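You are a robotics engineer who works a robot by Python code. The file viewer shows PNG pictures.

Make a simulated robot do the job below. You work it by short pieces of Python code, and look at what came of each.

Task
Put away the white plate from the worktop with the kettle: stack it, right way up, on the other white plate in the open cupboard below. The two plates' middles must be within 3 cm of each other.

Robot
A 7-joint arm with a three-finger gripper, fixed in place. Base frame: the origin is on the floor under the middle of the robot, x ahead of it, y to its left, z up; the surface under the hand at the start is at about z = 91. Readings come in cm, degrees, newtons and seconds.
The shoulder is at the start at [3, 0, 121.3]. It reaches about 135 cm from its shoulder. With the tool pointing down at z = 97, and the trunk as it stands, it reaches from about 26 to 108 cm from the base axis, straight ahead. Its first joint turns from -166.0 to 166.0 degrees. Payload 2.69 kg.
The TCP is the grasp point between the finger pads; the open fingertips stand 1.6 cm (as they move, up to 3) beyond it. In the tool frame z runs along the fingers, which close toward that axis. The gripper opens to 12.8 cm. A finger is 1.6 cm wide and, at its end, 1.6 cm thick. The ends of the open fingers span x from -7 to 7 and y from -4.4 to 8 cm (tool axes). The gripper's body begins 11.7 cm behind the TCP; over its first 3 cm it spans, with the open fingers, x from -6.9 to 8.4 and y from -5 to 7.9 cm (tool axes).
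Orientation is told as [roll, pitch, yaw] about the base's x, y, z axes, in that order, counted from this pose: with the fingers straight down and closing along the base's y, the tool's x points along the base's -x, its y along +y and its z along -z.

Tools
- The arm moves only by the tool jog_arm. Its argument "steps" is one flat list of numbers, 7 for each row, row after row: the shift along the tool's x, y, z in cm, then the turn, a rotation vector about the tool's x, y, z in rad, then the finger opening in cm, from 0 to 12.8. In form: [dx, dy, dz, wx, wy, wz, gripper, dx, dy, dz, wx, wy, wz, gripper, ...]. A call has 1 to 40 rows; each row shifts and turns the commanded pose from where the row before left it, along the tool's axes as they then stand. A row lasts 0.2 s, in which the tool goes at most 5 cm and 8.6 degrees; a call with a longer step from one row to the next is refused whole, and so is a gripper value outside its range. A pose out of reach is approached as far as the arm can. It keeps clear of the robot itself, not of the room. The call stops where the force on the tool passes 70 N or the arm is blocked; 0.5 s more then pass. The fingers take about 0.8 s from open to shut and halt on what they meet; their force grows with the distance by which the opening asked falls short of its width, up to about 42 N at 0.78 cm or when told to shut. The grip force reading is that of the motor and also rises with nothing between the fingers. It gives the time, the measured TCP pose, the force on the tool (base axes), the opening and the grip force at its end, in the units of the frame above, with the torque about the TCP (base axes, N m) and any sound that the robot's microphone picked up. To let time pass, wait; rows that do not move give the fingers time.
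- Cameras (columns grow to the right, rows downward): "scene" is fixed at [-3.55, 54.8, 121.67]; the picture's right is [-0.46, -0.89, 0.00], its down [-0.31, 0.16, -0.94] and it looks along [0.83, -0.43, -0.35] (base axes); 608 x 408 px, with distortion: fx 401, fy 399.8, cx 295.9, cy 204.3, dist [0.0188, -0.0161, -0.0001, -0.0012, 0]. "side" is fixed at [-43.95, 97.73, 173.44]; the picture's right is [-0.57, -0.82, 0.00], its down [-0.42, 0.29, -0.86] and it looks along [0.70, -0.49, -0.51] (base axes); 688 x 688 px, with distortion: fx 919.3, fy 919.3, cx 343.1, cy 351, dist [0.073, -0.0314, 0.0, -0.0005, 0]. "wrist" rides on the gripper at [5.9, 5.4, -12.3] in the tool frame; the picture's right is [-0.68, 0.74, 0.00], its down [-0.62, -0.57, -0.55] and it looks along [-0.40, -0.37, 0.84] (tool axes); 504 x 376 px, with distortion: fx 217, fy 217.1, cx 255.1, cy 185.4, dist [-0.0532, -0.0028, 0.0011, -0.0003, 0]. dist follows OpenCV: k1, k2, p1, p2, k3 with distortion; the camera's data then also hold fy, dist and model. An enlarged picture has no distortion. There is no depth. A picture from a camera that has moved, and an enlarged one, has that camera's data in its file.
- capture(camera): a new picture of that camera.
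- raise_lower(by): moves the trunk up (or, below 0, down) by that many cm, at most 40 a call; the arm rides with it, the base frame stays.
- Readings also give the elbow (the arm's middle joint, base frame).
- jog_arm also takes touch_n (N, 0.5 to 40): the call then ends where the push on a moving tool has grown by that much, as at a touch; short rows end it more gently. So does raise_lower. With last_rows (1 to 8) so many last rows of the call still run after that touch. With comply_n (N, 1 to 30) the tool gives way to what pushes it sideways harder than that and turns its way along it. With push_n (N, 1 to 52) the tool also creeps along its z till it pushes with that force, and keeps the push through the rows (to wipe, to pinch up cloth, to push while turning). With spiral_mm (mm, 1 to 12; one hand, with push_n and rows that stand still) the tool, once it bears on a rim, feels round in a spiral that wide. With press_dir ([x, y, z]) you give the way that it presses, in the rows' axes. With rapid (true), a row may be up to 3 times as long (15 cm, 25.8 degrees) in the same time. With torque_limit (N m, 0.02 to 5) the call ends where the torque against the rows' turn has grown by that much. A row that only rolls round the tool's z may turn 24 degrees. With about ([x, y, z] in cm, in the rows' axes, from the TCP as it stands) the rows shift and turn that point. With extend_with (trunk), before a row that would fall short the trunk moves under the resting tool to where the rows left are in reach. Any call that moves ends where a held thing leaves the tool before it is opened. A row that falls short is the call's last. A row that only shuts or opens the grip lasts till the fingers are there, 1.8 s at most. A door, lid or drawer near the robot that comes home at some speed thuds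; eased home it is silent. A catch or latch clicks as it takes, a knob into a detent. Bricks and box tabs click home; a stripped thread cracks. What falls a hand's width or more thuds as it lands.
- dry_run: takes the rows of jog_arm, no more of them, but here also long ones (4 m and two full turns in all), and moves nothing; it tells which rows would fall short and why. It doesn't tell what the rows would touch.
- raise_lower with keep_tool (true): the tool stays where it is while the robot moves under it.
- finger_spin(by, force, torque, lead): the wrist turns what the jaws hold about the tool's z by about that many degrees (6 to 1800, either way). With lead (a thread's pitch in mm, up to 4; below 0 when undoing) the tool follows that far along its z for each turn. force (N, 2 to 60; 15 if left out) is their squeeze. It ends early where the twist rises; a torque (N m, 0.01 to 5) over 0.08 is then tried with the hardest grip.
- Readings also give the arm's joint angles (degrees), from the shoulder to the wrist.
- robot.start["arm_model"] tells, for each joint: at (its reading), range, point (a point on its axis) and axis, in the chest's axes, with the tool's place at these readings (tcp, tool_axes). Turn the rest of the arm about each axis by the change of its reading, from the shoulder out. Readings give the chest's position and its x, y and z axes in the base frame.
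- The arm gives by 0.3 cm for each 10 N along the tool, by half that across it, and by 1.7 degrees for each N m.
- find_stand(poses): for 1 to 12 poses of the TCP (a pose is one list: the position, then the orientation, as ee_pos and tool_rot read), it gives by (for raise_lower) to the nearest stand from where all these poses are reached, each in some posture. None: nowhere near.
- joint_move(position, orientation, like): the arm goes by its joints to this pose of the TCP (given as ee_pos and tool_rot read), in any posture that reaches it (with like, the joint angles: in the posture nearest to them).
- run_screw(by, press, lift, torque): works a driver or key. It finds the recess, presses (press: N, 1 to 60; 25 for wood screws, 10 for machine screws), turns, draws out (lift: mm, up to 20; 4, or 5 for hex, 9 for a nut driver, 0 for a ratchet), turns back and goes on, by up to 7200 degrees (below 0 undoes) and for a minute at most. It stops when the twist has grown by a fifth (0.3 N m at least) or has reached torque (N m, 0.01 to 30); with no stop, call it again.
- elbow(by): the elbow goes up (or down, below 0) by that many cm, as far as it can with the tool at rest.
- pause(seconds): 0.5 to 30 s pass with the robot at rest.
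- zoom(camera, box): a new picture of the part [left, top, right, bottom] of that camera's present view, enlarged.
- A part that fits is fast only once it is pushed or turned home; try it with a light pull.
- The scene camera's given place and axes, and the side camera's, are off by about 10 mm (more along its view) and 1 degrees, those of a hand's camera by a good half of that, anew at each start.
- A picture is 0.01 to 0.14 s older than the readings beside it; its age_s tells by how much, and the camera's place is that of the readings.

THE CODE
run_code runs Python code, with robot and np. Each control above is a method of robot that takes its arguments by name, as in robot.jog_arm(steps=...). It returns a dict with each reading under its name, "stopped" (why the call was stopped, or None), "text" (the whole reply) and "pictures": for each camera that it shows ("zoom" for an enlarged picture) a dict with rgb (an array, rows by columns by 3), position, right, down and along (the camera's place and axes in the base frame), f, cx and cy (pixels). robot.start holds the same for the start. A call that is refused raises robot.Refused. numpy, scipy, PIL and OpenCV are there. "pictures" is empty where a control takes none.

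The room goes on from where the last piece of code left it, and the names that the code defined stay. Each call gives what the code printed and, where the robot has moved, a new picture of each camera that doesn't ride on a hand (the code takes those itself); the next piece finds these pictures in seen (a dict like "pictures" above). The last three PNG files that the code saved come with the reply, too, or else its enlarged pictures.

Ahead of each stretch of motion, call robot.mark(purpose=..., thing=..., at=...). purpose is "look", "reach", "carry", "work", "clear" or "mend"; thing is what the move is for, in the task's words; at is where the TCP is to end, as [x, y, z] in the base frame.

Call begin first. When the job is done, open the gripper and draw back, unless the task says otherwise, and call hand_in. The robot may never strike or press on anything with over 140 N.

Request:
begin()

```text
The code runs in /workdir/runs/start0.
t: 0.0
ee_pos: [67.57, -5.46, 121.65]
tool_rot: [0.0, 0.0, 0.1]
ft_force: [0.1, 0.7, 0.3]
ft_torque: [-0.01, 0.01, 0.01]
opening: 12.81
finger_force: 0.1
joint angles: [4.9, 2.7, 25.7, 91.2, 0.0, 60.4, -4.9]
elbow: [21.06, -1.31, 171.02]
trunk travel left (down, up): [-16.0, 19.0]
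chest position: [-0.07, -0.05, 121.34]
chest axes: [[1.0, 0.0, -0.0001], [0.0, 1.0, 0.0], [0.0001, 0.0, 1.0]]
at 0 s; pictures: scene, side
```

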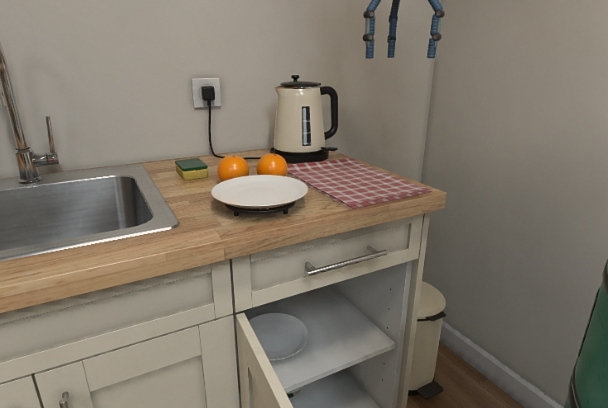

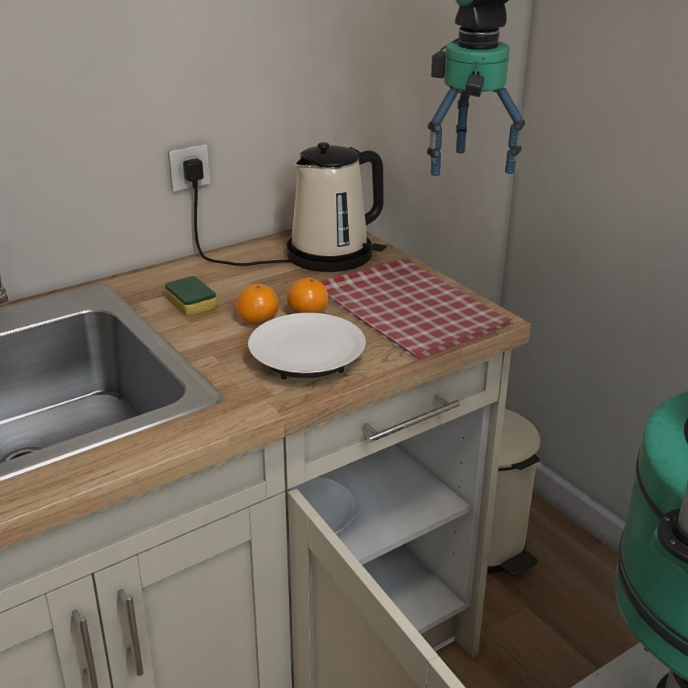

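```python
import json
from PIL import Image
print({k:(v if k!='pictures' else None) for k,v in robot.start.items()})
def sv(p,name): Image.fromarray(np.asarray(p['rgb']).astype('uint8')).save(name)
Z={}
def zoom(cam,box,name):
    r=robot.zoom(camera=cam,box=box); p=r['pictures']['zoom']; sv(p,name+'.png'); Z[name]=p
    print(name,{k:v for k,v in p.items() if k!='rgb'},p['rgb'].shape); return p
zoom('scene',[195,140,325,235],'a')
zoom('side',[230,270,390,400],'b')
r=robot.capture(camera='wrist'); sv(r['pictures']['wrist'],'w.png'); Z['w0']=r['pictures']['wrist']
print({k:v for k,v in Z['w0'].items() if k!='rgb'})
```

```text
{'stopped': None, 'text': 't: 0.0\nee_pos: [67.57, -5.46, 121.65]\ntool_rot: [0.0, 0.0, 0.1]\nft_force: [0.1, 0.7, 0.3]\nft_torque: [-0.01, 0.01, 0.01]\nopening: 12.81\nfinger_force: 0.1\njoint angles: [4.9, 2.7, 25.7, 91.2, 0.0, 60.4, -4.9]\nelbow: [21.06, -1.31, 171.02]\ntrunk travel left (down, up): [-16.0, 19.0]\nchest position: [-0.07, -0.05, 121.34]\nchest axes: [[1.0, 0.0, -0.0001], [0.0, 1.0, 0.0], [0.0001, 0.0, 1.0]]', 't': 0.0, 'ee_pos': [67.57, -5.46, 121.65], 'tool_rot': [0.0, 0.0, 0.1], 'ft_force': [0.1, 0.7, 0.3], 'ft_torque': [-0.01, 0.01, 0.01], 'opening': 12.81, 'finger_force': 0.1, 'joint angles': [4.9, 2.7, 25.7, 91.2, 0.0, 60.4, -4.9], 'elbow': [21.06, -1.31, 171.02], 'trunk travel left (down, up)': [-16.0, 19.0], 'chest position': [-0.07, -0.05, 121.34], 'chest axes': [[1.0, 0.0, -0.0001], [0.0, 1.0, 0.0], [0.0001, 0.0, 1.0]], 'pictures': None, 'arm_model': {'at': [4.87, 2.69, 25.71, 91.23, 0.0, 60.37, -4.87], 'range': [[-164.0, 164.0], [-84.0, 118.0], [-26.0, 95.0], [2.0, 147.0], [-164.0, 164.0], [-115.0, 115.0], [-172.0, 172.0]], 'point': [[2.99, 0.0, -17.77], [2.99, 0.0, 0.03], [4.28, -0.11, 27.56], [21.28, -1.56, 49.66], [37.6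, -2.95, 45.53], [67.56, -5.51, 28.42], [67.56, -5.51, 21.42]], 'axis': [[0.0001, 0.0, -1.0], [0.085, 0.9964, 0.0], [0.085, 0.9964, 0.0], [0.085, 0.9964, 0.0], [0.8661, -0.0738, -0.4943], [0.0849, 0.9964, 0.0], [0.0001, 0.0, -1.0]], 'slides': [False, False, False, False, False, False, False], 'tcp': [67.57, -5.51, 0.42], 'tool_axes': [[-1.0, 0.0, -0.0001], [0.0, 1.0, 0.0], [0.0001, 0.0, -1.0]]}}
a {'position': array([ -3.55,  54.8 , 121.67]), 'right': array([-0.4584, -0.8887,  0.    ]), 'down': array([-0.3095,  0.1597, -0.9374]), 'along': array([ 0.8331, -0.4297, -0.3483]), 'f': 1724.3, 'cx': 457.7, 'cy': 277.1, 'age_s': 0.108} (410, 608, 3)
b {'position': array([-43.95,  97.73, 173.44]), 'right': array([-0.5749, -0.8183,  0.    ]), 'down': array([-0.4182,  0.2938, -0.8595]), 'along': array([ 0.7033, -0.4941, -0.5111]), 'f': 3957.6, 'cx': 486.0, 'cy': 412.7, 'age_s': 0.099} (688, 688, 3)
{'position': array([ 6.1640e+01, -5.0000e-02,  1.3398e+02]), 'right': array([ 6.777e-01,  7.354e-01, -7.000e-04]), 'down': array([ 0.6148, -0.5661,  0.5493]), 'along': array([ 0.4035, -0.3726, -0.8357]), 'f': 217.0, 'cx': 255.1, 'cy': 185.4, 'fy': 217.1, 'dist': array([-0.0532, -0.0028,  0.0011, -0.0003,  0.    ]), 'model': 'radial', 'age_s': 0.108}
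at 0 s; pictures: a.png, b.png, w.png
```

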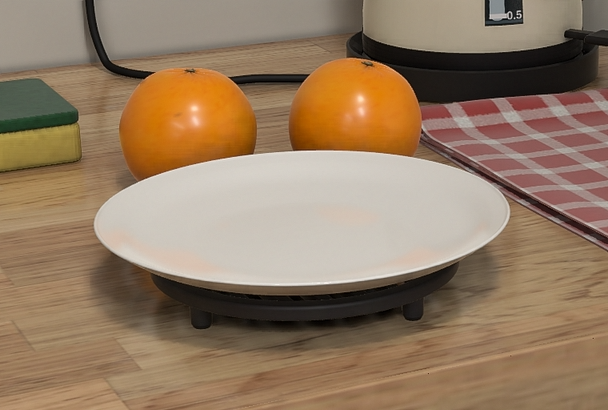

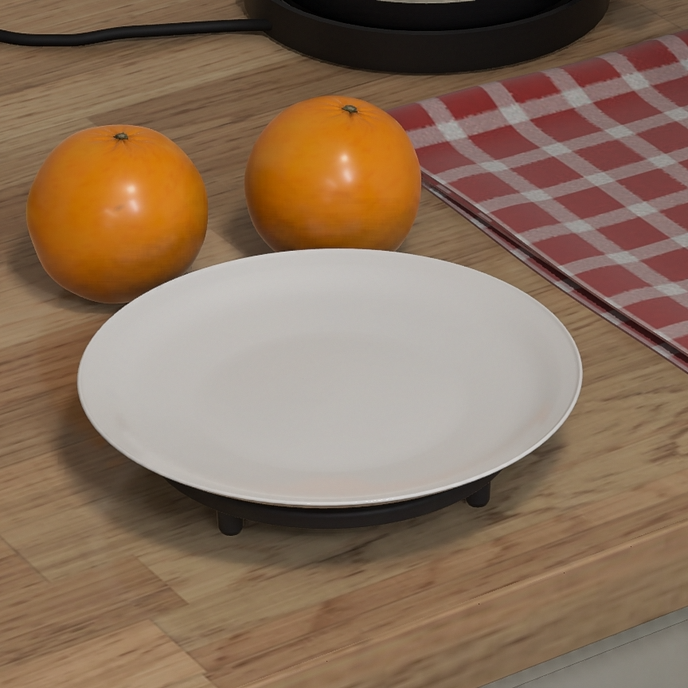

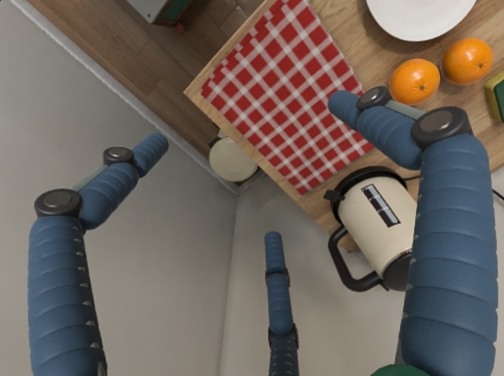

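```python
zoom('scene',[220,250,440,408],'c')
zoom('side',[270,420,510,660],'d')
zoom('side',[390,0,570,190],'e')
```

```text
c {'position': array([ -3.55,  54.8 , 121.67]), 'right': array([-0.4584, -0.8887,  0.    ]), 'down': array([-0.3095,  0.1597, -0.9374]), 'along': array([ 0.8331, -0.4297, -0.3483]), 'f': 1040.7, 'cx': 215.4, 'cy': -119.0, 'age_s': 0.108} (410, 608, 3)
d {'position': array([-43.95,  97.73, 173.44]), 'right': array([-0.5749, -0.8183,  0.    ]), 'down': array([-0.4182,  0.2938, -0.8595]), 'along': array([ 0.7033, -0.4941, -0.5111]), 'f': 2640.2, 'cx': 209.7, 'cy': -195.1, 'age_s': 0.099} (688, 688, 3)
e {'position': array([-43.95,  97.73, 173.44]), 'right': array([-0.5749, -0.8183,  0.    ]), 'down': array([-0.4182,  0.2938, -0.8595]), 'along': array([ 0.7033, -0.4941, -0.5111]), 'f': 3372.8, 'cx': -155.1, 'cy': 1275.1, 'age_s': 0.099} (688, 688, 3)
at 0 s; pictures: c.png, d.png, e.png
```

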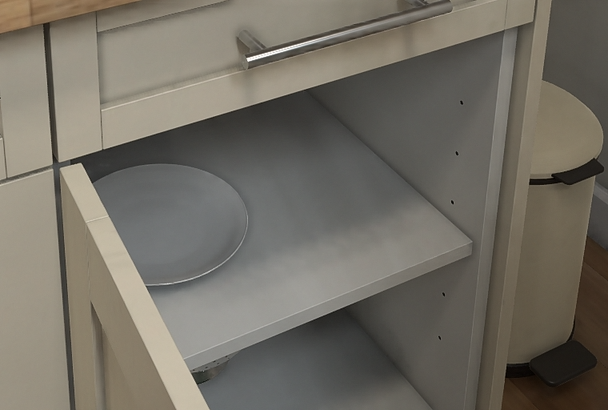

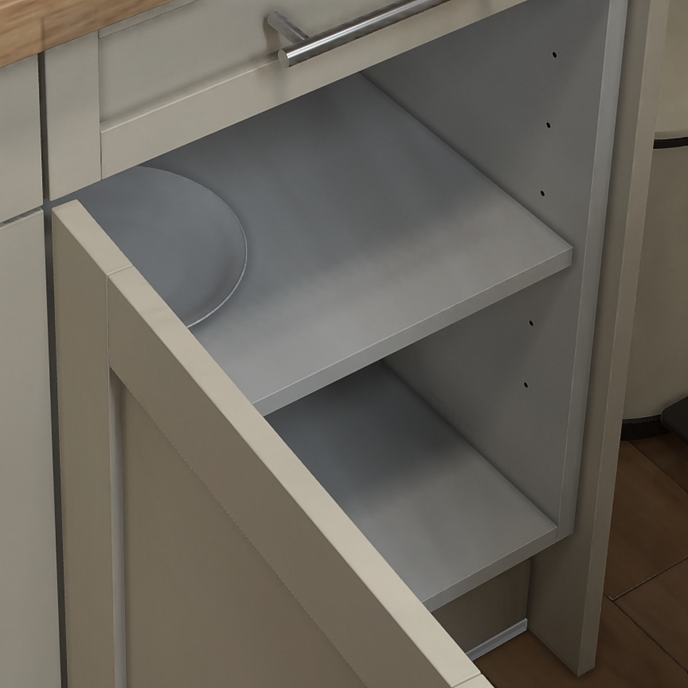

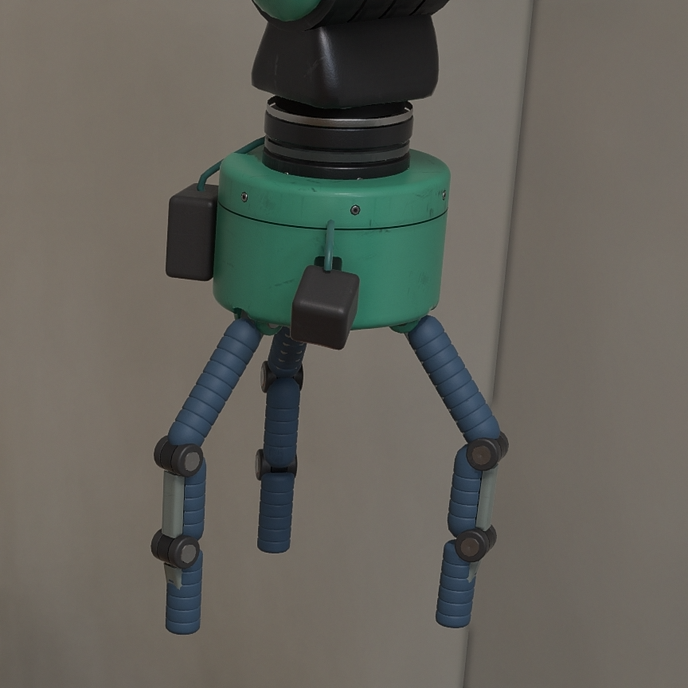

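```python
zoom('scene',[345,0,465,80],'f')
zoom('scene',[230,300,330,370],'g')
zoom('side',[270,450,385,565],'h')
```

```text
f {'position': array([ -3.55,  54.8 , 121.67]), 'right': array([-0.4584, -0.8887,  0.    ]), 'down': array([-0.3095,  0.1597, -0.9374]), 'along': array([ 0.8331, -0.4297, -0.3483]), 'f': 2037.0, 'cx': -249.1, 'cy': 1038.9, 'age_s': 0.108} (410, 608, 3)
g {'position': array([ -3.55,  54.8 , 121.67]), 'right': array([-0.4584, -0.8887,  0.    ]), 'down': array([-0.3095,  0.1597, -0.9374]), 'along': array([ 0.8331, -0.4297, -0.3483]), 'f': 2349.3, 'cx': 396.5, 'cy': -561.5, 'age_s': 0.108} (410, 608, 3)
h {'position': array([-43.95,  97.73, 173.44]), 'right': array([-0.5749, -0.8183,  0.    ]), 'down': array([-0.4182,  0.2938, -0.8595]), 'along': array([ 0.7033, -0.4941, -0.5111]), 'f': 5506.2, 'cx': 437.0, 'cy': -590.6, 'age_s': 0.099} (688, 688, 3)
at 0 s; pictures: f.png, g.png, h.png
```

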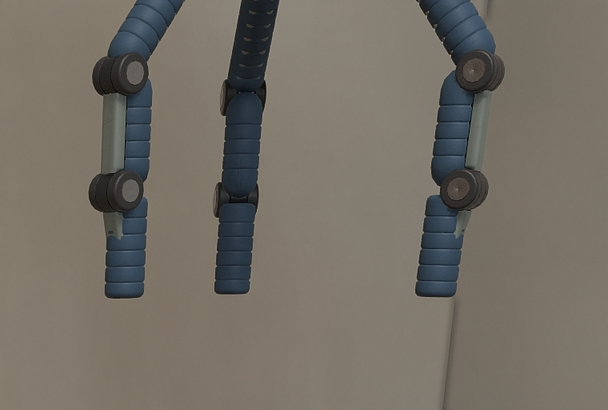

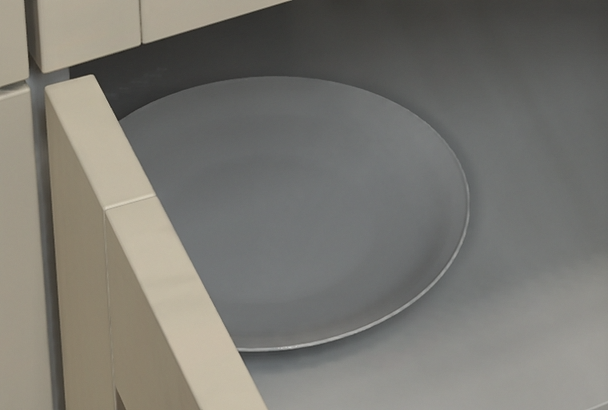

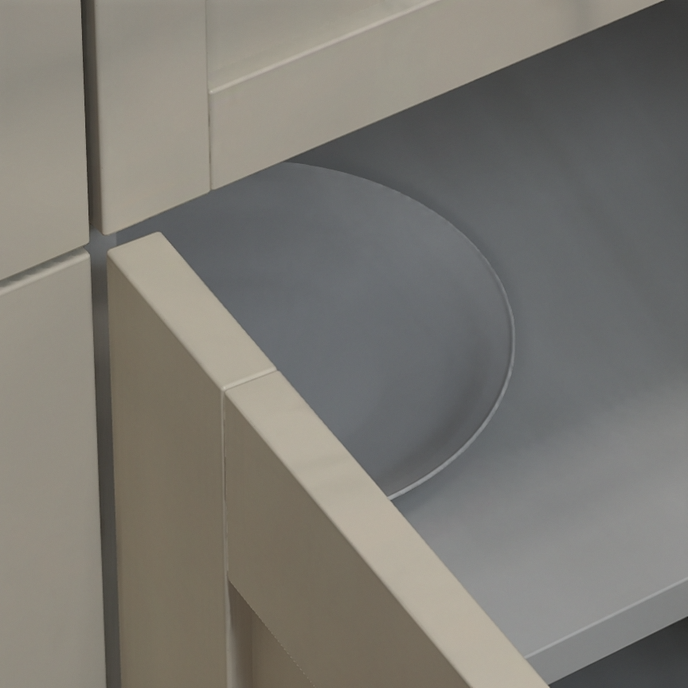

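```python
zoom('wrist',[330,0,504,130],'i')
zoom('wrist',[170,0,400,210],'j')
zoom('side',[310,220,550,460],'k')
```

```text
i {'position': array([ 6.1640e+01, -5.0000e-02,  1.3398e+02]), 'right': array([ 6.777e-01,  7.354e-01, -7.000e-04]), 'down': array([ 0.6148, -0.5661,  0.5493]), 'along': array([ 0.4035, -0.3726, -0.8357]), 'f': 457.8, 'cx': -159.1, 'cy': 494.6, 'age_s': 0.108} (376, 504, 3)
j {'position': array([ 6.1640e+01, -5.0000e-02,  1.3398e+02]), 'right': array([ 6.777e-01,  7.354e-01, -7.000e-04]), 'down': array([ 0.6148, -0.5661,  0.5493]), 'along': array([ 0.4035, -0.3726, -0.8357]), 'f': 359.1, 'cx': 195.8, 'cy': 334.7, 'age_s': 0.108} (376, 504, 3)
k {'position': array([-43.95,  97.73, 173.44]), 'right': array([-0.5749, -0.8183,  0.    ]), 'down': array([-0.4182,  0.2938, -0.8595]), 'along': array([ 0.7033, -0.4941, -0.5111]), 'f': 2638.4, 'cx': 95.5, 'cy': 375.4, 'age_s': 0.099} (688, 688, 3)
at 0 s; pictures: i.png, j.png, k.png
```

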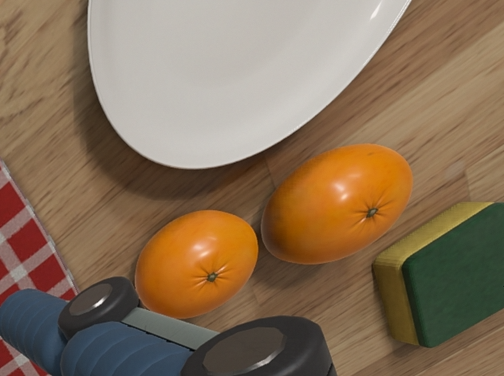

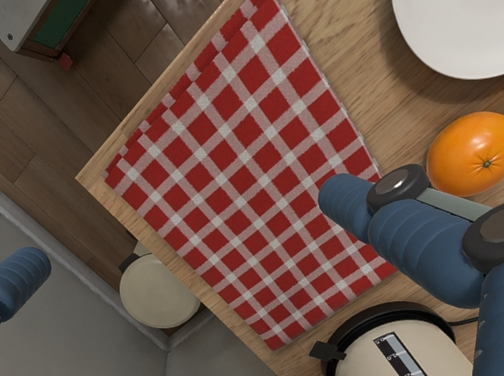

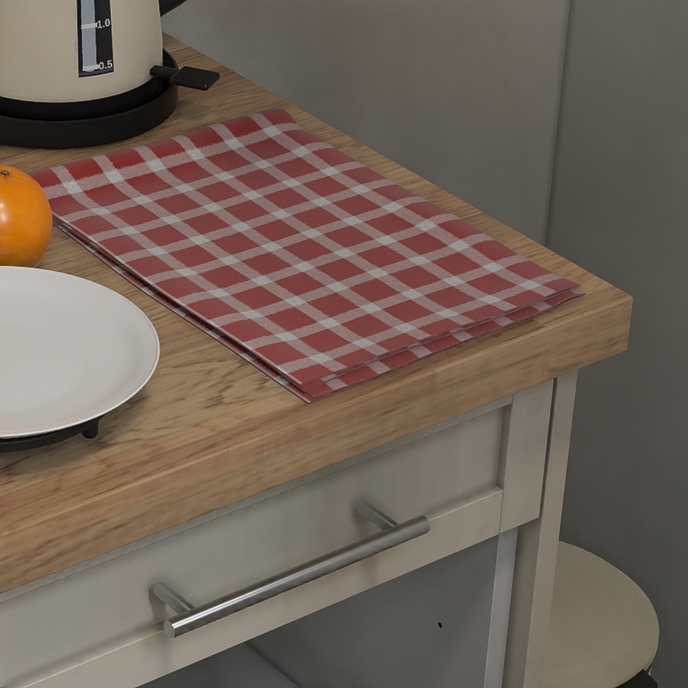

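```python
zoom('scene',[270,140,470,280],'l')
zoom('scene',[150,60,350,200],'m')
zoom('side',[150,120,390,360],'n')
```

```text
l {'position': array([ -3.55,  54.8 , 121.67]), 'right': array([-0.4584, -0.8887,  0.    ]), 'down': array([-0.3095,  0.1597, -0.9374]), 'along': array([ 0.8331, -0.4297, -0.3483]), 'f': 1170.5, 'cx': 88.0, 'cy': 188.1, 'age_s': 0.108} (410, 608, 3)
m {'position': array([ -3.55,  54.8 , 121.67]), 'right': array([-0.4584, -0.8887,  0.    ]), 'down': array([-0.3095,  0.1597, -0.9374]), 'along': array([ 0.8331, -0.4297, -0.3483]), 'f': 1171.8, 'cx': 437.2, 'cy': 422.1, 'age_s': 0.108} (410, 608, 3)
n {'position': array([-43.95,  97.73, 173.44]), 'right': array([-0.5749, -0.8183,  0.    ]), 'down': array([-0.4182,  0.2938, -0.8595]), 'along': array([ 0.7033, -0.4941, -0.5111]), 'f': 2642.8, 'cx': 553.1, 'cy': 661.5, 'age_s': 0.099} (688, 688, 3)
at 0 s; pictures: l.png, m.png, n.png
```

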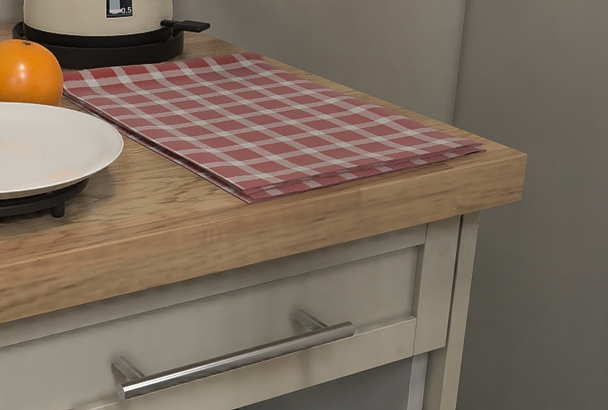

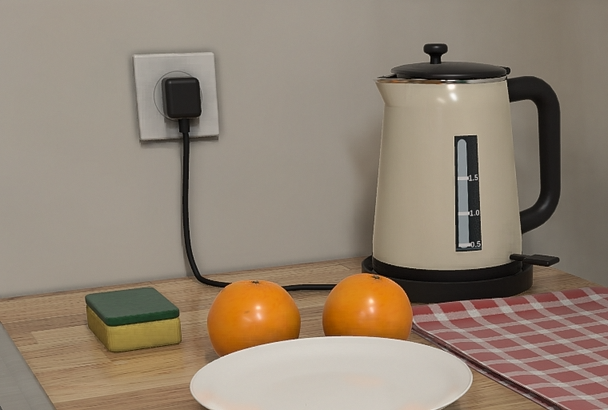

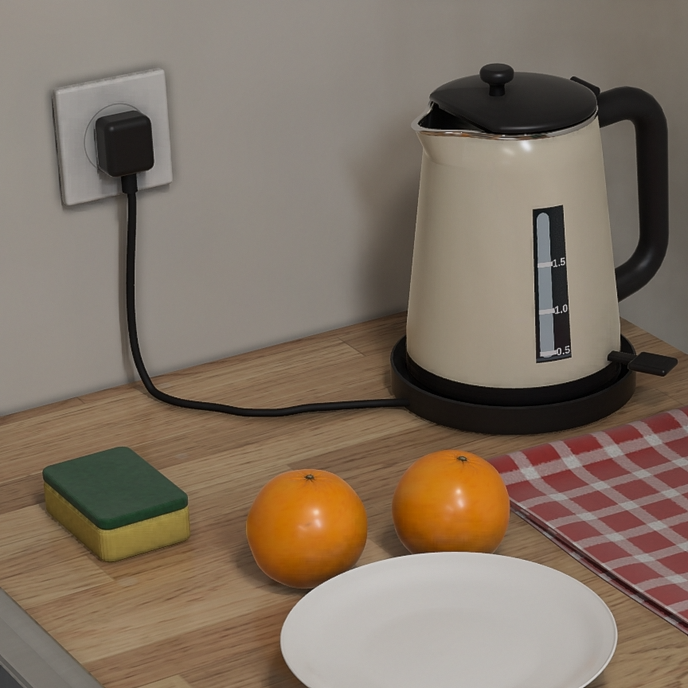

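```python
from scipy.spatial.transform import Rotation as Rot
from scipy.optimize import least_squares
import cv2
np.set_printoptions(precision=2,suppress=True,linewidth=160)
camof={k:'scene' for k in 'acfglm'}; camof.update({k:'side' for k in 'bdehkn'}); camof.update({'i':'wrist','j':'wrist','w0':'wrist'})
corr={c:np.zeros(6) for c in ['scene','side','wrist']}
def cam(name,corr_=None):
    p=Z[name]; c=(corr_ or corr)[camof[name]]
    R=np.array([p['right'],p['down'],p['along']]).T
    return np.array(p['position'])+R@c[:3], R@Rot.from_rotvec(c[3:]).as_matrix(), p
def proj(name,X,corr_=None):
    o,R,p=cam(name,corr_); q=(np.atleast_2d(X)-o)@R; xy=q[:,:2]/q[:,2:]
    if 'dist' in p:
        k1,k2,p1,p2,k3=p['dist']; x,y=xy.T; r2=x*x+y*y; s=1+k1*r2+k2*r2*r2
        xy=np.c_[x*s+2*p1*x*y+p2*(r2+2*x*x), y*s+p1*(r2+2*y*y)+2*p2*x*y]
    return xy*[p['f'],p.get('fy',p['f'])]+[p['cx'],p['cy']]
def ray(name,uv,corr_=None):
    o,R,p=cam(name,corr_); uv=np.atleast_2d(np.array(uv,float))
    if 'dist' in p:
        K=np.array([[p['f'],0,p['cx']],[0,p.get('fy',p['f']),p['cy']],[0,0,1]])
        xy=cv2.undistortPoints(uv[:,None],K,np.array(p['dist']))[:,0]
    else: xy=(uv-[p['cx'],p['cy']])/p['f']
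    d=np.c_[xy,np.ones(len(xy))]@R.T
    return o,d/np.linalg.norm(d,axis=1)[:,None]
def onplane(name,uv,val,ax=2,corr_=None):
    o,d=ray(name,uv,corr_); return o+d*((val-o[ax])/d[:,ax])[:,None]
def tri(obs):
    A=np.zeros((3,3));b=np.zeros(3)
    for n,uv in obs.items():
        o,d=ray(n,uv);d=d[0];M=np.eye(3)-np.outer(d,d);A+=M;b+=M@o
    return np.linalg.solve(A,b)
P={'orL':dict(a=(191,71),b=(121,136),i=(372,212)),'orR':dict(a=(368,63.5),b=(350,109),i=(212,277)),
'wt':dict(l=(527,154),k=(632,297),j=(76,178)),'wtb':dict(l=(522,199),k=(627,349)),
'twl':dict(l=(249,203),k=(309,403)),'twr':dict(l=(486,150),k=(584,293)),
'hl':dict(l=(121,393),k=(169,629)),'hr':dict(l=(351,328),k=(425,524)),
'sTL':dict(m=(133,55),n=(54,91)),'sTR':dict(m=(214,53),n=(164,69)),'sBL':dict(m=(140,140),n=(65,206)),'sBR':dict(m=(219,135),n=(173,181)),
'knob':dict(m=(435.5,48),n=(497,73)),'lever':dict(m=(545,260),n=(655,364),j=(322,351)),
'shelf':dict(c=(472,242),d=(572,247)),
'h1':dict(c=(461.5,102),d=(554.5,54.5)),'h2':dict(c=(457,153),d=(548.5,125)),'h3':dict(c=(452,202),d=(542.5,193)),'h4':dict(c=(443.5,294),d=(531,323)),'h5':dict(c=(439.5,338),d=(526,385)),
'd1':dict(g=(45,87),h=(108,252)),'d2':dict(g=(93,75),h=(160,232)),'d3':dict(g=(105,209),h=(224,390)),'d4':dict(g=(156,195),h=(277,370)),
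'drw':dict(g=(42,72),h=(104,235)),'drw2':dict(g=(141,44),h=(210,190)),'drwR':dict(l=(445,346),k=(539,517)),
'f0':dict(f=(124,296),e=(182.5,629)),'f1':dict(f=(231.5,292),e=(273,548)),'f2':dict(f=(435.5,295),e=(453,623))}
known={'f0':(67.57,1.74,120.05),'f1':(73.8,-9.06,120.05),'f2':(61.33,-9.06,120.05)}
eq=[(2,'wt','twl',.2),(2,'wt','twr',.2),(2,'hl','hr',.1),(2,'sTL','sTR',.1),(2,'sBL','sBR',.1),(2,'d1','d3',.1),(2,'d2','d4',.1),(2,'d1','d2',.1),(2,'drw','drwR',.1),(2,'drw','drw2',.1)]
for h in ['h2','h3','h4','h5']: eq+=[(0,'h1',h,.05),(1,'h1',h,.05)]
eq+=[(0,'wt','wtb',.1),(1,'wt','wtb',.1)]
def BA(extra=None,x_extra=[]):
    global corr,X3
    names=list(P); x0=np.r_[np.concatenate([corr[c] for c in corr]),np.concatenate([tri(P[n]) if len(P[n])>1 else known[n] for n in names]),x_extra]
    def un(x): return {c:x[6*i:6*i+6] for i,c in enumerate(corr)},{n:x[18+3*i:21+3*i] for i,n in enumerate(names)}
    def f(x):
        c,X=un(x); r=[]
        for k in c:
            s=.55 if k=='wrist' else 1
            r+=list(c[k]/(s*np.array([.7,.7,1.2,.012,.012,.012])))
        for n in names:
            for im,uv in P[n].items(): r+=list((proj(im,X[n],c)[0]-uv)/1.2)
        for n in known: r+=list((X[n]-known[n])/.15)
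        for ax,a,b,s in eq: r.append((X[a][ax]-X[b][ax])/s)
        if extra: r+=list(extra(c,X,x[18+3*len(names):]))
        return np.array(r)
    s=least_squares(f,x0,loss='soft_l1'); corr,X3=un(s.x)
    for k in corr: print(k,corr[k][:3],np.degrees(corr[k][3:]))
    for n in names: print(n,X3[n],[np.round(proj(im,X3[n])[0]-uv,1).tolist() for im,uv in P[n].items()])
    return s.x[18+3*len(names):]
BA()
```

```text
scene [-0.72  0.38  0.06] [-0.43  0.07  0.24]
side [0.52 0.13 0.32] [-0.11 -0.4  -0.52]
wrist [-0.05  0.05 -0.35] [ 0.08 -0.1   0.24]
orL [86.63 25.58 98.03] [[-0.1, -0.3], [0.1, 0.3], [0.1, 0.2]]
orR [83.4  16.26 98.05] [[-0.1, 0.2], [0.1, -0.1], [0.1, 0.0]]
wt [ 57.75 -14.79  91.15] [[-0.0, -0.3], [0.5, 0.1], [-0.1, -0.1]]
wtb [ 57.7  -14.82  87.34] [[-0.5, 0.2], [-0.1, -0.2]]
twl [59.12 10.48 91.19] [[0.3, 0.2], [-0.3, -0.1]]
twr [ 59.87 -12.58  91.16] [[-0.0, 0.1], [0.0, -0.0]]
hl [58.17 21.18 79.5 ] [[0.0, -0.7], [0.0, 0.5]]
hr [58.18  1.16 79.51] [[-0.2, 0.6], [0.1, -0.4]]
sTL [118.89  26.2  114.08] [[-0.3, 0.3], [0.2, -0.2]]
sTR [118.91  17.85 114.07] [[0.1, -0.2], [-0.1, 0.1]]
sBL [118.73  26.29 105.86] [[0.0, -0.1], [-0.0, 0.0]]
sBR [118.86  17.84 105.86] [[0.8, -0.4], [-0.5, 0.3]]
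knob [103.54   0.2  114.77] [[0.2, -0.1], [-0.2, 0.1]]
lever [94.01 -6.9  94.78] [[-1.4, 0.4], [0.5, -0.4], [-0.3, -0.2]]
shelf [ 66.07 -11.97  43.63] [[0.2, -0.1], [-0.2, 0.0]]
h1 [ 68.17 -10.5   60.73] [[0.2, -0.0], [0.1, 0.0]]
h2 [ 68.17 -10.5   54.38] [[-0.1, -0.0], [-0.1, 0.0]]
h3 [ 68.17 -10.5   48.03] [[0.3, -0.1], [-0.1, 0.1]]
h4 [ 68.17 -10.5   35.33] [[0.1, 0.2], [0.0, -0.1]]
h5 [ 68.17 -10.5   28.94] [[0.1, -0.0], [-0.3, -0.0]]
d1 [61.64 35.43 72.31] [[0.2, 0.3], [-0.2, -0.2]]
d2 [61.56 33.73 72.29] [[0.1, -0.2], [-0.1, 0.2]]
d3 [54.82 35.86 72.3 ] [[-0.1, 0.0], [0.1, -0.1]]
d4 [54.72 34.19 72.28] [[-0.3, 0.2], [0.3, -0.2]]
drw [61.81 35.44 72.81] [[0.3, 0.3], [-0.3, -0.1]]
drw2 [61.82 31.85 72.79] [[-0.2, -0.6], [0.2, 0.4]]
drwR [ 61.76 -12.66  72.81] [[0.2, -0.1], [-0.1, 0.0]]
f0 [ 67.56   1.71 120.05] [[-0.1, -0.1], [0.0, 0.1]]
f1 [ 73.82  -9.05 120.05] [[-0.0, -0.0], [0.1, 0.1]]
f2 [ 61.33  -9.05 120.05] [[0.1, 0.1], [-0.1, -0.1]]
at 0 s; pictures: none, as the robot has not moved
```

```python
from scipy.ndimage import map_coordinates, gaussian_filter
def circ(c,r,n=120,t=None):
    t=np.linspace(0,2*np.pi,n,endpoint=False) if t is None else t
    return np.c_[c[0]+r*np.cos(t),c[1]+r*np.sin(t),np.full(len(t),c[2])]
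def fitc(obs,x0,rfix=None,zfix=None):
    def f(x):
        r=[]
        for n,uv in obs.items():
            X=onplane(n,uv,x[2]); r+=list(np.linalg.norm(X[:,:2]-x[:2],axis=1)-x[3])
        if rfix: r.append(30*(x[3]-rfix))
        if zfix: r.append(30*(x[2]-zfix))
        return r
    s=least_squares(f,x0); print(s.x,np.std(s.fun)); return s.x
up=dict(a=[(94,226),(510,213),(310,150.5),(300,286),(150,177),(200,281),(440,268),(450,167)],
 b=[(78,380),(583,375),(330,248.5),(335,505),(150,290),(170,480),(500,471),(510,286)],
 i=[(88,40),(100,103),(135,152),(190,169),(260,152),(340,92),(400,18)])
c1=fitc(up,[70,25,95,10])
lo=dict(g=[(120,119),(180,90),(270,76),(360,88),(430,126),(470,205),(445,273),(380,322),(300,347),(245,351)],
 h=[(290,162),(370,179),(450,222),(500,281),(515,340),(495,412),(445,467),(393,499)])
c2=fitc(lo,[80,20,47,10]); c2=fitc(lo,[80,20,47,10],rfix=c1[3])
for n,uv in [('c',(472,242)),('d',(572,247))]: print(onplane(n,uv,-10.5,1))
print('shelf edge',onplane('c',[(185,361),(472,242)],45.2),onplane('d',[(255,403),(572,247)],45.2))
Z['S']=robot.start['pictures']['side'];camof['S']='side';Z['C']=robot.start['pictures']['scene'];camof['C']='scene'
print('door',onplane('d',[(482,675),(465,682)],72.3))
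print('trivet feet',tri(dict(a=(201,326),b=(230,531))),tri(dict(a=(413,318),b=(479,502))),onplane('a',[(201,325),(413,317)],91.1))
print('bottom',onplane('d',[(557,528)],-10.5,1))
```

```text
[69.88 25.91 94.84  9.97] 0.09787470798180499
[82.01 18.72 46.78  9.98] 0.0238708018457109
[81.99 18.73 46.79  9.97] 0.02324591512087361
[[ 64.6  -10.5   45.28]]
[[ 64.56 -10.5   45.39]]
shelf edge [[ 64.34  23.85  45.2 ]
 [ 64.67 -10.57  45.2 ]] [[ 64.6   18.13  45.2 ]
 [ 64.73 -10.66  45.2 ]]
door [[20.38 36.54 72.3 ]
 [20.51 37.48 72.3 ]]
trivet feet [67.26 32.27 91.06] [63.58 23.19 91.07] [[67.28 32.26 91.1 ]
 [63.59 23.22 91.1 ]]
bottom [[ 63.23 -10.5   17.67]]
at 0 s; pictures: none, as the robot has not moved
```

```python
zoom('scene',[208,160,312,230],'o'); camof['o']='scene'
zoom('side',[246,290,370,414],'p'); camof['p']='side'
def crop(name,box,s,out,gam=1,pts=None):
    im=Z[name]['rgb'].astype(float)/255; im=(im**gam*255).astype('uint8')
    I=np.array(Image.fromarray(im).crop(box).resize(((box[2]-box[0])*s,(box[3]-box[1])*s),Image.BICUBIC))
    for X,col in (pts or []):
        for u in proj(name,X):
            if np.all(np.abs(u)<1e4): cv2.circle(I,(int(round((u[0]-box[0]+.5)*s-.5)),int(round((u[1]-box[1]+.5)*s-.5))),1,col,-1)
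    Image.fromarray(I).save(out)
crop('o',(0,150,608,360),2,'o2.png',.6)
```

```text
o {'position': array([ -3.55,  54.8 , 121.67]), 'right': array([-0.46, -0.89,  0.  ]), 'down': array([-0.31,  0.16, -0.94]), 'along': array([ 0.83, -0.43, -0.35]), 'f': 2341.0, 'cx': 513.0, 'cy': 259.2, 'age_s': 0.108} (410, 608, 3)
p {'position': array([-43.95,  97.73, 173.44]), 'right': array([-0.57, -0.82,  0.  ]), 'down': array([-0.42,  0.29, -0.86]), 'along': array([ 0.7 , -0.49, -0.51]), 'f': 5101.9, 'cx': 538.4, 'cy': 338.3, 'age_s': 0.099} (688, 688, 3)
at 0 s; pictures: o.png, p.png, o2.png
```

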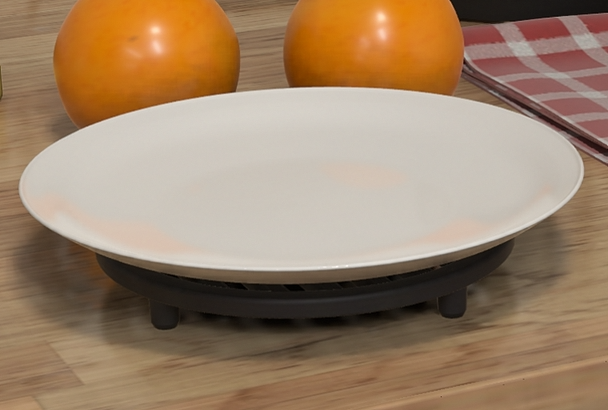

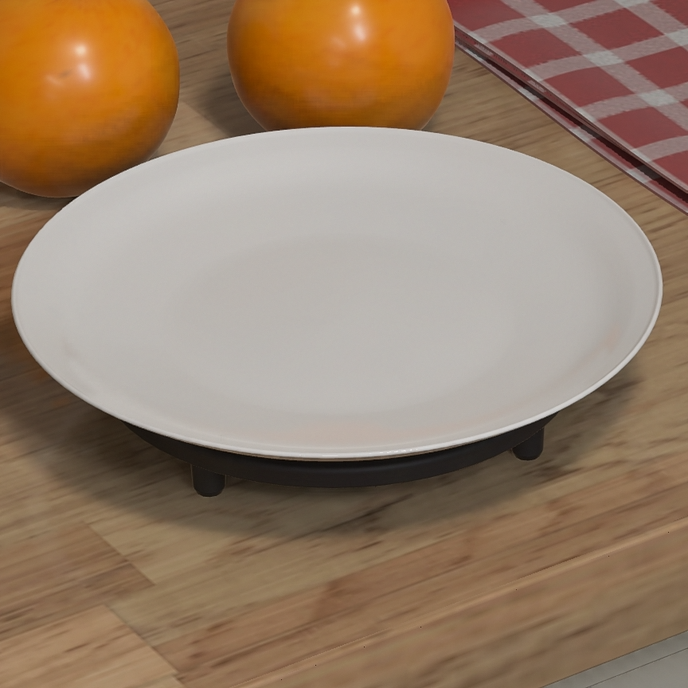

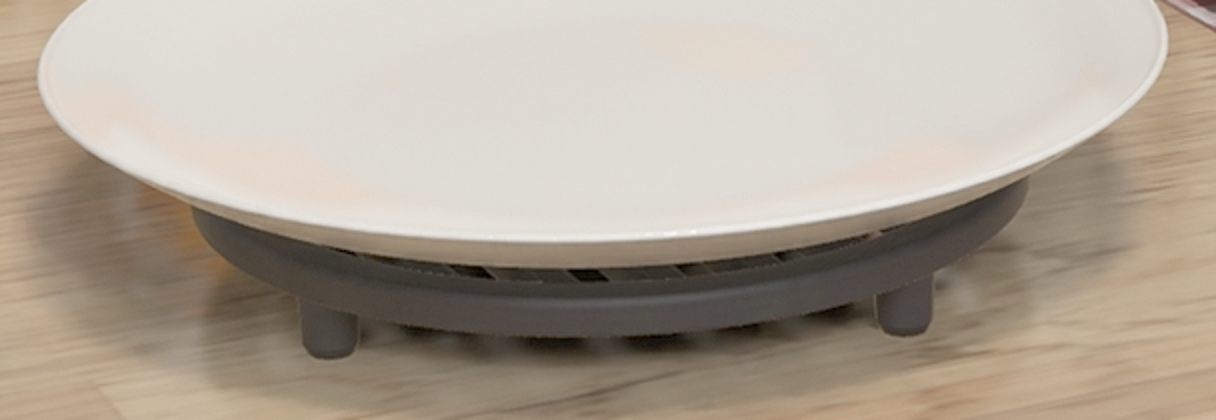

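```python
def o2(L): return [((u+.5)/2-.5,(v+.5)/2-.5+150) for u,v in L]
up2=dict(o=o2([(38,75),(1168,38),(600,243),(300,218),(900,207),(100,152),(1100,131)])+[(330,87)],
 p=[(12,298),(662,292),(340,126.5),(335,457),(100,408),(560,411)], i=up['i'])
c1=fitc(up2,c1)
def fitrz(obs,c):
    def f(x):
        r=[]
        for n,uv in obs.items():
            X=onplane(n,uv,x[1]); r+=list(np.linalg.norm(X[:,:2]-c[:2],axis=1)-x[0])
        return r
    s=least_squares(f,[8,93.5]); print('r,z',s.x,np.round(s.fun,2))
fitrz(dict(o=o2([(192,206),(300,240),(450,263),(600,268),(780,255),(900,226),(1028,175)])),c1)
fitc(dict(o=o2([(200,240),(300,298),(450,326),(600,335),(780,318),(935,274),(1020,208)]),p=[(192,465),(340,487),(450,472),(520,444)]),[70,26,92,7.5])
fitrz(dict(p=[(167,335),(517,335),(340,237),(340,422)]),c1)
am=robot.start['arm_model']; q0=np.array(am['at']); PT=np.array(am['point']); AX=np.array(am['axis']); AX/=np.linalg.norm(AX,axis=1)[:,None]; RG=np.array(am['range'])
def fk(q,cz=121.34):
    R=np.eye(3);t=np.array([-0.07,-0.05,cz]);pts=[]
    for i in range(7):
        pts.append(R@PT[i]+t); Ri=Rot.from_rotvec(AX[i]*np.radians(q[i]-q0[i])).as_matrix()
        t=t+R@(PT[i]-Ri@PT[i]);R=R@Ri
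    return R@np.array(am['tcp'])+t,R@np.array(am['tool_axes']).T,np.array(pts)
R0=np.diag([-1.,1,-1])
def RfromRPY(r): return Rot.from_euler('xyz',r,degrees=True).as_matrix()@R0
def RPY(R): return Rot.from_matrix(R@R0.T).as_euler('xyz',degrees=True)
def Rtool(yaw,pitch,roll=0):
    y,p=np.radians([yaw,pitch]); z=np.array([np.cos(p)*np.cos(y),np.cos(p)*np.sin(y),-np.sin(p)]); yy=np.array([np.sin(p)*np.cos(y),np.sin(p)*np.sin(y),np.cos(p)])
    return np.c_[np.cross(yy,z),yy,z]@Rot.from_euler('z',roll,degrees=True).as_matrix()
for yaw in [0,10,20]:
  for pit in [20,28]:
    R=Rtool(yaw,pit); d=np.array([np.cos(np.radians(yaw)),np.sin(np.radians(yaw)),0])
    g=np.array([69.9,25.9,95])-10.4*d; pl=np.array([82,18.7,49])-10.4*d; out=np.array([32,10,56]); out2=np.array([32,12,98])
    L=[list(map(float,np.r_[x,RPY(R)])) for x in (g,out2,out,pl)]
    print(yaw,pit,RPY(R),[robot.find_stand(poses=[l])['text'] for l in L],robot.find_stand(poses=L)['text'])
```

```text
[69.9  25.88 94.87  9.94] 0.07543448268368859
r,z [ 8.59 93.85] [ 0.06 -0.04 -0.04 -0.01  0.11 -0.05 -0.04]
[70.07 25.85 92.21  7.55] 0.04637748810956527
r,z [ 5.45 93.34] [-0.16 -0.01  0.08  0.09]
0 20 [ 70.   0. -90.] ['by: 0.0', 'by: None', 'by: 10.0', 'by: 0.0'] by: None
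0 28 [ 62.   0. -90.] ['by: 0.0', 'by: None', 'by: 10.0', 'by: 0.0'] by: None
10 20 [ 70.   0. -80.] ['by: 0.0', 'by: None', 'by: None', 'by: 0.0'] by: None
10 28 [ 62.   0. -80.] ['by: 0.0', 'by: None', 'by: None', 'by: 0.0'] by: None
20 20 [ 70.   0. -70.] ['by: 0.0', 'by: None', 'by: None', 'by: 0.0'] by: None
20 28 [ 62.   0. -70.] ['by: 0.0', 'by: None', 'by: None', 'by: 0.0'] by: None
at 0 s; pictures: scene, side
```

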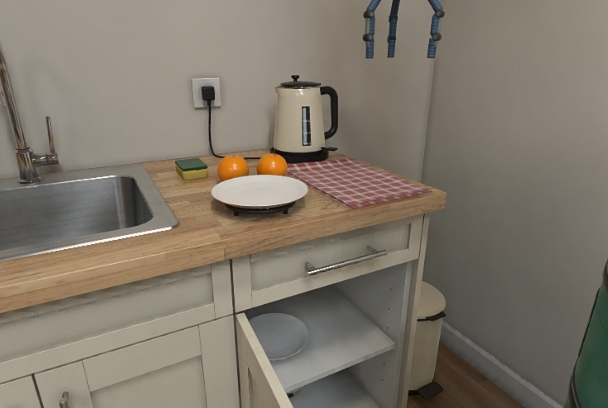

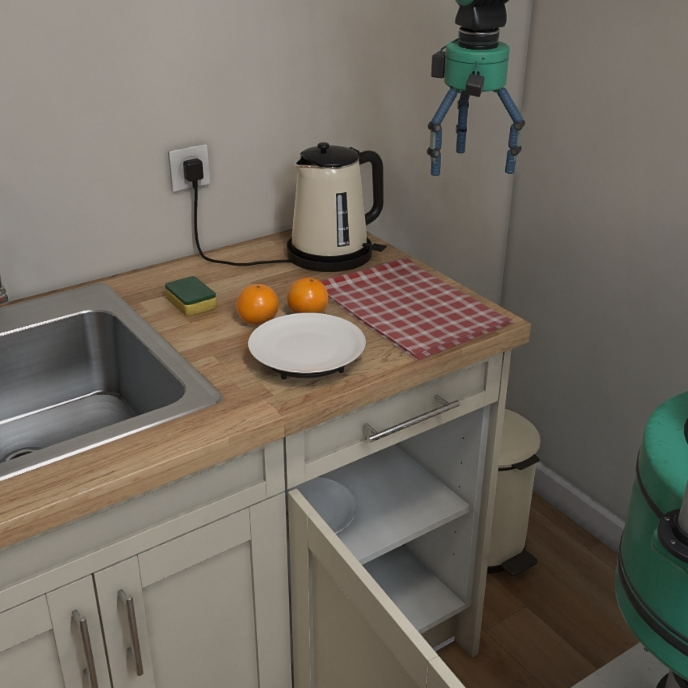

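```python
from scipy.spatial.transform import Slerp
def rows_from(p,R,poses):
    out=[]
    for (p2,R2,g) in poses:
        out+=list(R.T@(np.array(p2)-p))+list(Rot.from_matrix(R.T@R2).as_rotvec())+[g]; p,R=np.array(p2,float),R2
    return [float(x) for x in out]
cur=robot.start
def pose(r): return np.array(r['ee_pos']),RfromRPY(r['tool_rot'])
def dv(yaw): return np.array([np.cos(np.radians(yaw)),np.sin(np.radians(yaw)),0])
def byplate(c,yaw,pit=24,g=4): return (np.array(c,float)-10.3*dv(yaw),Rtool(yaw,pit),g)
for yg,yd in [(20,60),(35,60),(45,70)]:
    W=[byplate([69.9,25.9,95],yg),byplate([69,25.5,99],yg),byplate([56,21,99],(yg+yd)/2),byplate([44,17,97],yd),byplate([43,16,85],yd),byplate([43,15,70],yd),byplate([46,15,58],yd),byplate([58,17,53],40),byplate([70,18,52],22),byplate([82,18.7,51],15),byplate([82,18.7,49],15,29)]
    r=robot.dry_run(steps=rows_from(*pose(cur),W)); print(yg,yd,r)
print('base corner',tri(dict(j=(19,52),S=(640,643))))
```

```text
20 60 {'stopped': None, 'text': 'would fall short: row 1, 2, 9, 10, 11 (row 1: joint 3, 5 at its end (1 is at the shoulder); short by 3.7 cm and 9.0 degrees; another posture of the arm reaches the last pose; with extend_with the robot looks for a place from which the rows are in reach)', 'would fall short': 'row 1, 2, 9, 10, 11 (row 1: joint 3, 5 at its end (1 is at the shoulder); short by 3.7 cm and 9.0 degrees; another posture of the arm reaches the last pose; with extend_with the robot looks for a place from which the rows are in reach)', 'pictures': {}}
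35 60 {'stopped': None, 'text': 'would fall short: row 9, 10, 11 (row 9: joint 3, 5 at its end (1 is at the shoulder); short by 0.6 cm and 1.0 degrees; another posture of the arm reaches the last pose; with extend_with the robot looks for a place from which the rows are in reach)', 'would fall short': 'row 9, 10, 11 (row 9: joint 3, 5 at its end (1 is at the shoulder); short by 0.6 cm and 1.0 degrees; another posture of the arm reaches the last pose; with extend_with the robot looks for a place from which the rows are in reach)', 'pictures': {}}
45 70 {'stopped': None, 'text': 'would fall short: row 9, 10, 11 (row 9: joint 3, 5 at its end (1 is at the shoulder); short by 0.6 cm and 1.0 degrees; another posture of the arm reaches the last pose; with extend_with the robot looks for a place from which the rows are in reach)', 'would fall short': 'row 9, 10, 11 (row 9: joint 3, 5 at its end (1 is at the shoulder); short by 0.6 cm and 1.0 degrees; another posture of the arm reaches the last pose; with extend_with the robot looks for a place from which the rows are in reach)', 'pictures': {}}
base corner [ 27.55 -23.26  30.84]
at 0 s; pictures: scene, side
```

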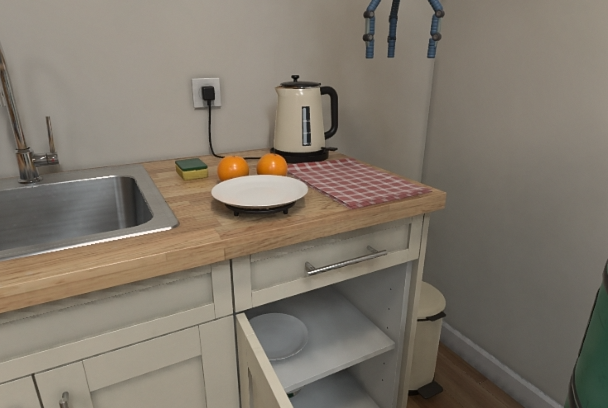

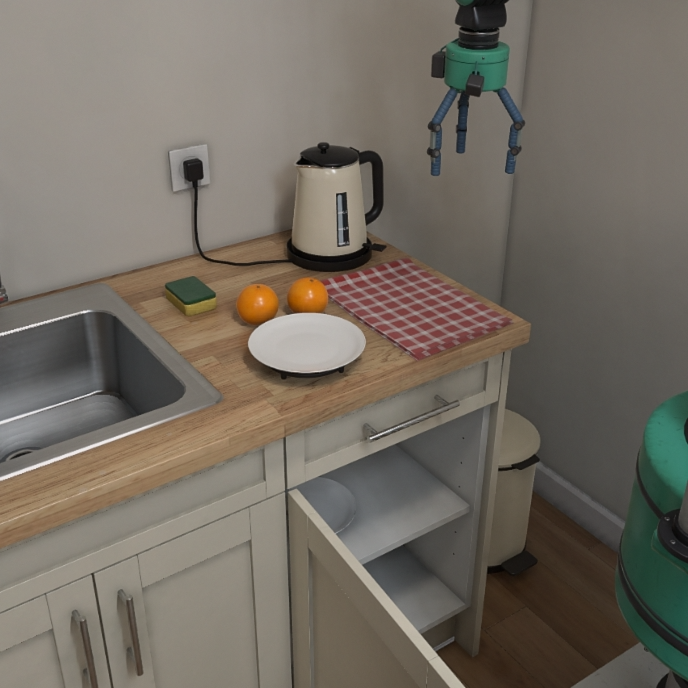

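```python
def ik(p,R,qi,j3=None,cz=121.34):
    def f(q):
        pp,RR,_=fk(q,cz); r=np.r_[pp-p,30*Rot.from_matrix(R.T@RR).as_rotvec(),1e-4*(q-qi)]
        return r if j3 is None else np.r_[r,q[2]-j3]
    s=least_squares(f,np.array(qi,float)); return s.x,np.linalg.norm(s.fun[:6])
BOX={'worktop':([57.7,-14.8,87.3],[120,150,91.1]),'drawer':([61.7,-14.5,72.3],[120,150,87.3]),'handle':([57.5,1,78.8],[62,21.3,80.2]),
'door':([13,33.7,15],[62,39,72.4]),'rwall':([61.5,-14.6,0],[120,-10.5,88]),'lwall':([63,33,0],[120,36,88]),'shelf':([64.5,-10.5,43.4],[120,33,45.3]),'base':([-30,-24,0],[28,24,31])}
def bd(X,b): return np.linalg.norm(np.maximum(np.maximum(np.array(b[0])-X,X-np.array(b[1])),0),axis=-1)
def fore(q,cz=121.34):
    _,_,pts=fk(q,cz); X=np.r_[np.linspace(pts[3],pts[4],10),np.linspace(pts[4],pts[5],30)]
    d={k:bd(X,b).min() for k,b in BOX.items()}; k=min(d,key=d.get); return k,round(d[k],1),pts[3],pts[5]
W=[byplate([69.9,25.9,95],45),byplate([56,21,99],57),byplate([44,17,97],70),byplate([43,15,70],70),byplate([46,15,58],60),byplate([58,17,53],35),byplate([70,18,52],20),byplate([82,18.7,51],12),byplate([82,18.7,49],12,29)]
for j3 in [30,55,80]:
    q=np.array([0,0,j3,120,50,-60,60]);print('j3',j3)
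    for p,R,g in W:
        q,e=ik(p,R,q,j3); print(p,q,round(e,2),*fore(q))
```

```text
j3 30
[62.62 18.62 95.  ] [ -0.82  26.75  30.   124.17 -43.9  -66.65  89.3 ] 0.0 worktop 20.2 [ 40.83   0.49 157.33] [ 44.52   0.54 106.39]
[50.39 12.36 99.  ] [ 15.07  20.14  30.   133.58 -70.54 -67.19  86.16] 0.0 worktop 28.7 [ 35.29  -8.77 161.45] [ 36.45  -9.09 110.39]
[40.48  7.32 97.  ] [ 30.04  23.53  30.   134.42 -96.44 -64.85  81.35] 0.0 worktop 31.3 [ 33.94 -17.99 159.4 ] [ 31.72 -16.71 108.39]
[39.48  5.32 70.  ] [ 33.86  61.71  30.   114.23 -91.22 -62.51  61.4 ] 0.0 worktop 23.0 [ 45.83 -28.85 129.11] [ 30.72 -18.71  81.39]
[40.85  6.08 58.  ] [ 32.5   76.76  30.   103.97 -79.23 -68.27  56.67] 0.0 worktop 19.6 [ 46.7  -27.95 115.43] [ 28.05 -16.07  69.39]
[49.56 11.09 53.  ] [  7.79  83.91  30.   100.26 -38.4  -92.29  67.55] 0.0 worktop 10.0 [ 53.22  -6.94 109.01] [28.61 -3.57 64.39]
[60.32 14.48 52.  ] [ -9.85  81.24  30.    93.78  -9.27 -90.66  85.72] 0.0 worktop 7.9 [ 53.46   8.72 111.4 ] [36.28  5.74 63.39]
[71.93 16.56 51.  ] [-14.42  79.35  30.    82.66   2.25 -77.99  90.51] 0.0 worktop 4.8 [ 52.89  12.79 113.09] [46.9  11.25 62.39]
[71.93 16.56 49.  ] [-14.36  79.02  30.    81.82   2.17 -71.82  90.46] 0.0 worktop 4.4 [ 52.95  12.75 113.39] [47.97 11.47 62.58]
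j3 55
[62.62 18.62 95.  ] [ -0.82   9.4   55.   109.02 -46.5  -61.36  95.23] 0.0 worktop 20.2 [ 34.21   0.4  156.41] [ 44.52   0.54 106.39]
[50.39 12.36 99.  ] [ 15.07   0.86  55.   119.08 -74.3  -64.53  95.33] 0.0 worktop 28.7 [ 27.78  -6.75 160.67] [ 36.45  -9.09 110.39]
[40.48  7.32 97.  ] [  30.04    4.04   55.    119.98 -100.47  -66.17   91.06] 0.0 worktop 31.3 [ 27.06 -14.01 159.18] [ 31.72 -16.71 108.39]
[39.48  5.32 70.  ] [ 33.86  45.92  55.    98.34 -94.67 -62.85  68.91] 0.0 worktop 24.2 [ 41.12 -25.69 130.91] [ 30.72 -18.71  81.39]
[40.85  6.08 58.  ] [ 32.5   62.3   55.    87.24 -81.73 -67.25  63.27] 0.0 worktop 21.5 [ 42.41 -25.21 117.54] [ 28.05 -16.07  69.39]
[49.56 11.09 53.  ] [  7.79  69.89  55.    83.2  -38.4  -87.52  71.32] 0.0 worktop 13.5 [ 48.41  -6.28 111.39] [28.61 -3.57 64.39]
[60.32 14.48 52.  ] [ -9.85  67.96  55.    76.1   -9.3  -84.79  86.68] 0.0 worktop 11.3 [ 48.46   7.85 112.95] [36.28  5.74 63.39]
[71.93 16.56 51.  ] [-14.42  67.33  55.    63.74   2.32 -72.05  90.26] 0.0 worktop 7.8 [ 47.77  11.48 113.46] [46.9  11.25 62.39]
[71.93 16.56 49.  ] [-14.36  67.09  55.    62.79   2.26 -65.87  90.22] 0.0 worktop 7.4 [ 47.82  11.44 113.65] [47.97 11.47 62.58]
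j3 80
[62.62 18.62 95.  ] [ -0.82 -10.17  80.    93.33 -51.35 -54.61 104.34] 0.0 worktop 20.2 [ 25.47   0.27 153.78] [ 44.52   0.54 106.39]
[50.39 12.36 99.  ] [ 15.07 -21.93  80.   104.86 -80.25 -61.87 108.48] 0.0 worktop 28.7 [ 17.86  -4.07 157.69] [ 36.45  -9.09 110.39]
[40.48  7.32 97.  ] [  30.04  -19.1    80.    105.89 -105.42  -68.92  103.96] 0.0 worktop 31.3 [ 17.85  -8.69 156.89] [ 31.72 -16.71 108.39]
[39.48  5.32 70.  ] [ 33.86  28.97  80.    81.12 -99.24 -63.96  79.1 ] 0.0 worktop 25.8 [ 34.43 -21.2  132.27] [ 30.72 -18.71  81.39]
[40.85  6.08 58.  ] [ 32.5   47.64  80.    68.3  -85.4  -66.29  72.56] 0.0 worktop 24.3 [ 36.18 -21.24 119.55] [ 28.05 -16.07  69.39]
[49.56 11.09 53.  ] [  7.79  56.01  80.    63.6  -38.94 -80.89  76.65] 0.0 worktop 18.5 [ 41.32  -5.31 113.83] [28.61 -3.57 64.39]
[60.32 14.48 52.  ] [ -9.85  55.43  80.    55.21  -9.53 -76.48  88.08] 0.0 worktop 16.0 [ 41.18   6.59 114.22] [36.28  5.74 63.39]
[71.93 16.56 51.  ] [-14.42  57.23  80.    40.15   2.47 -63.37  89.87] 0.0 handle 11.3 [ 40.29   9.55 113.01] [46.9  11.25 62.39]
[71.93 16.56 49.  ] [-14.36  57.19  80.    38.96   2.46 -57.15  89.81] 0.0 handle 10.6 [ 40.31   9.52 113.03] [47.97 11.47 62.58]
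at 0 s; pictures: none, as the robot has not moved
```

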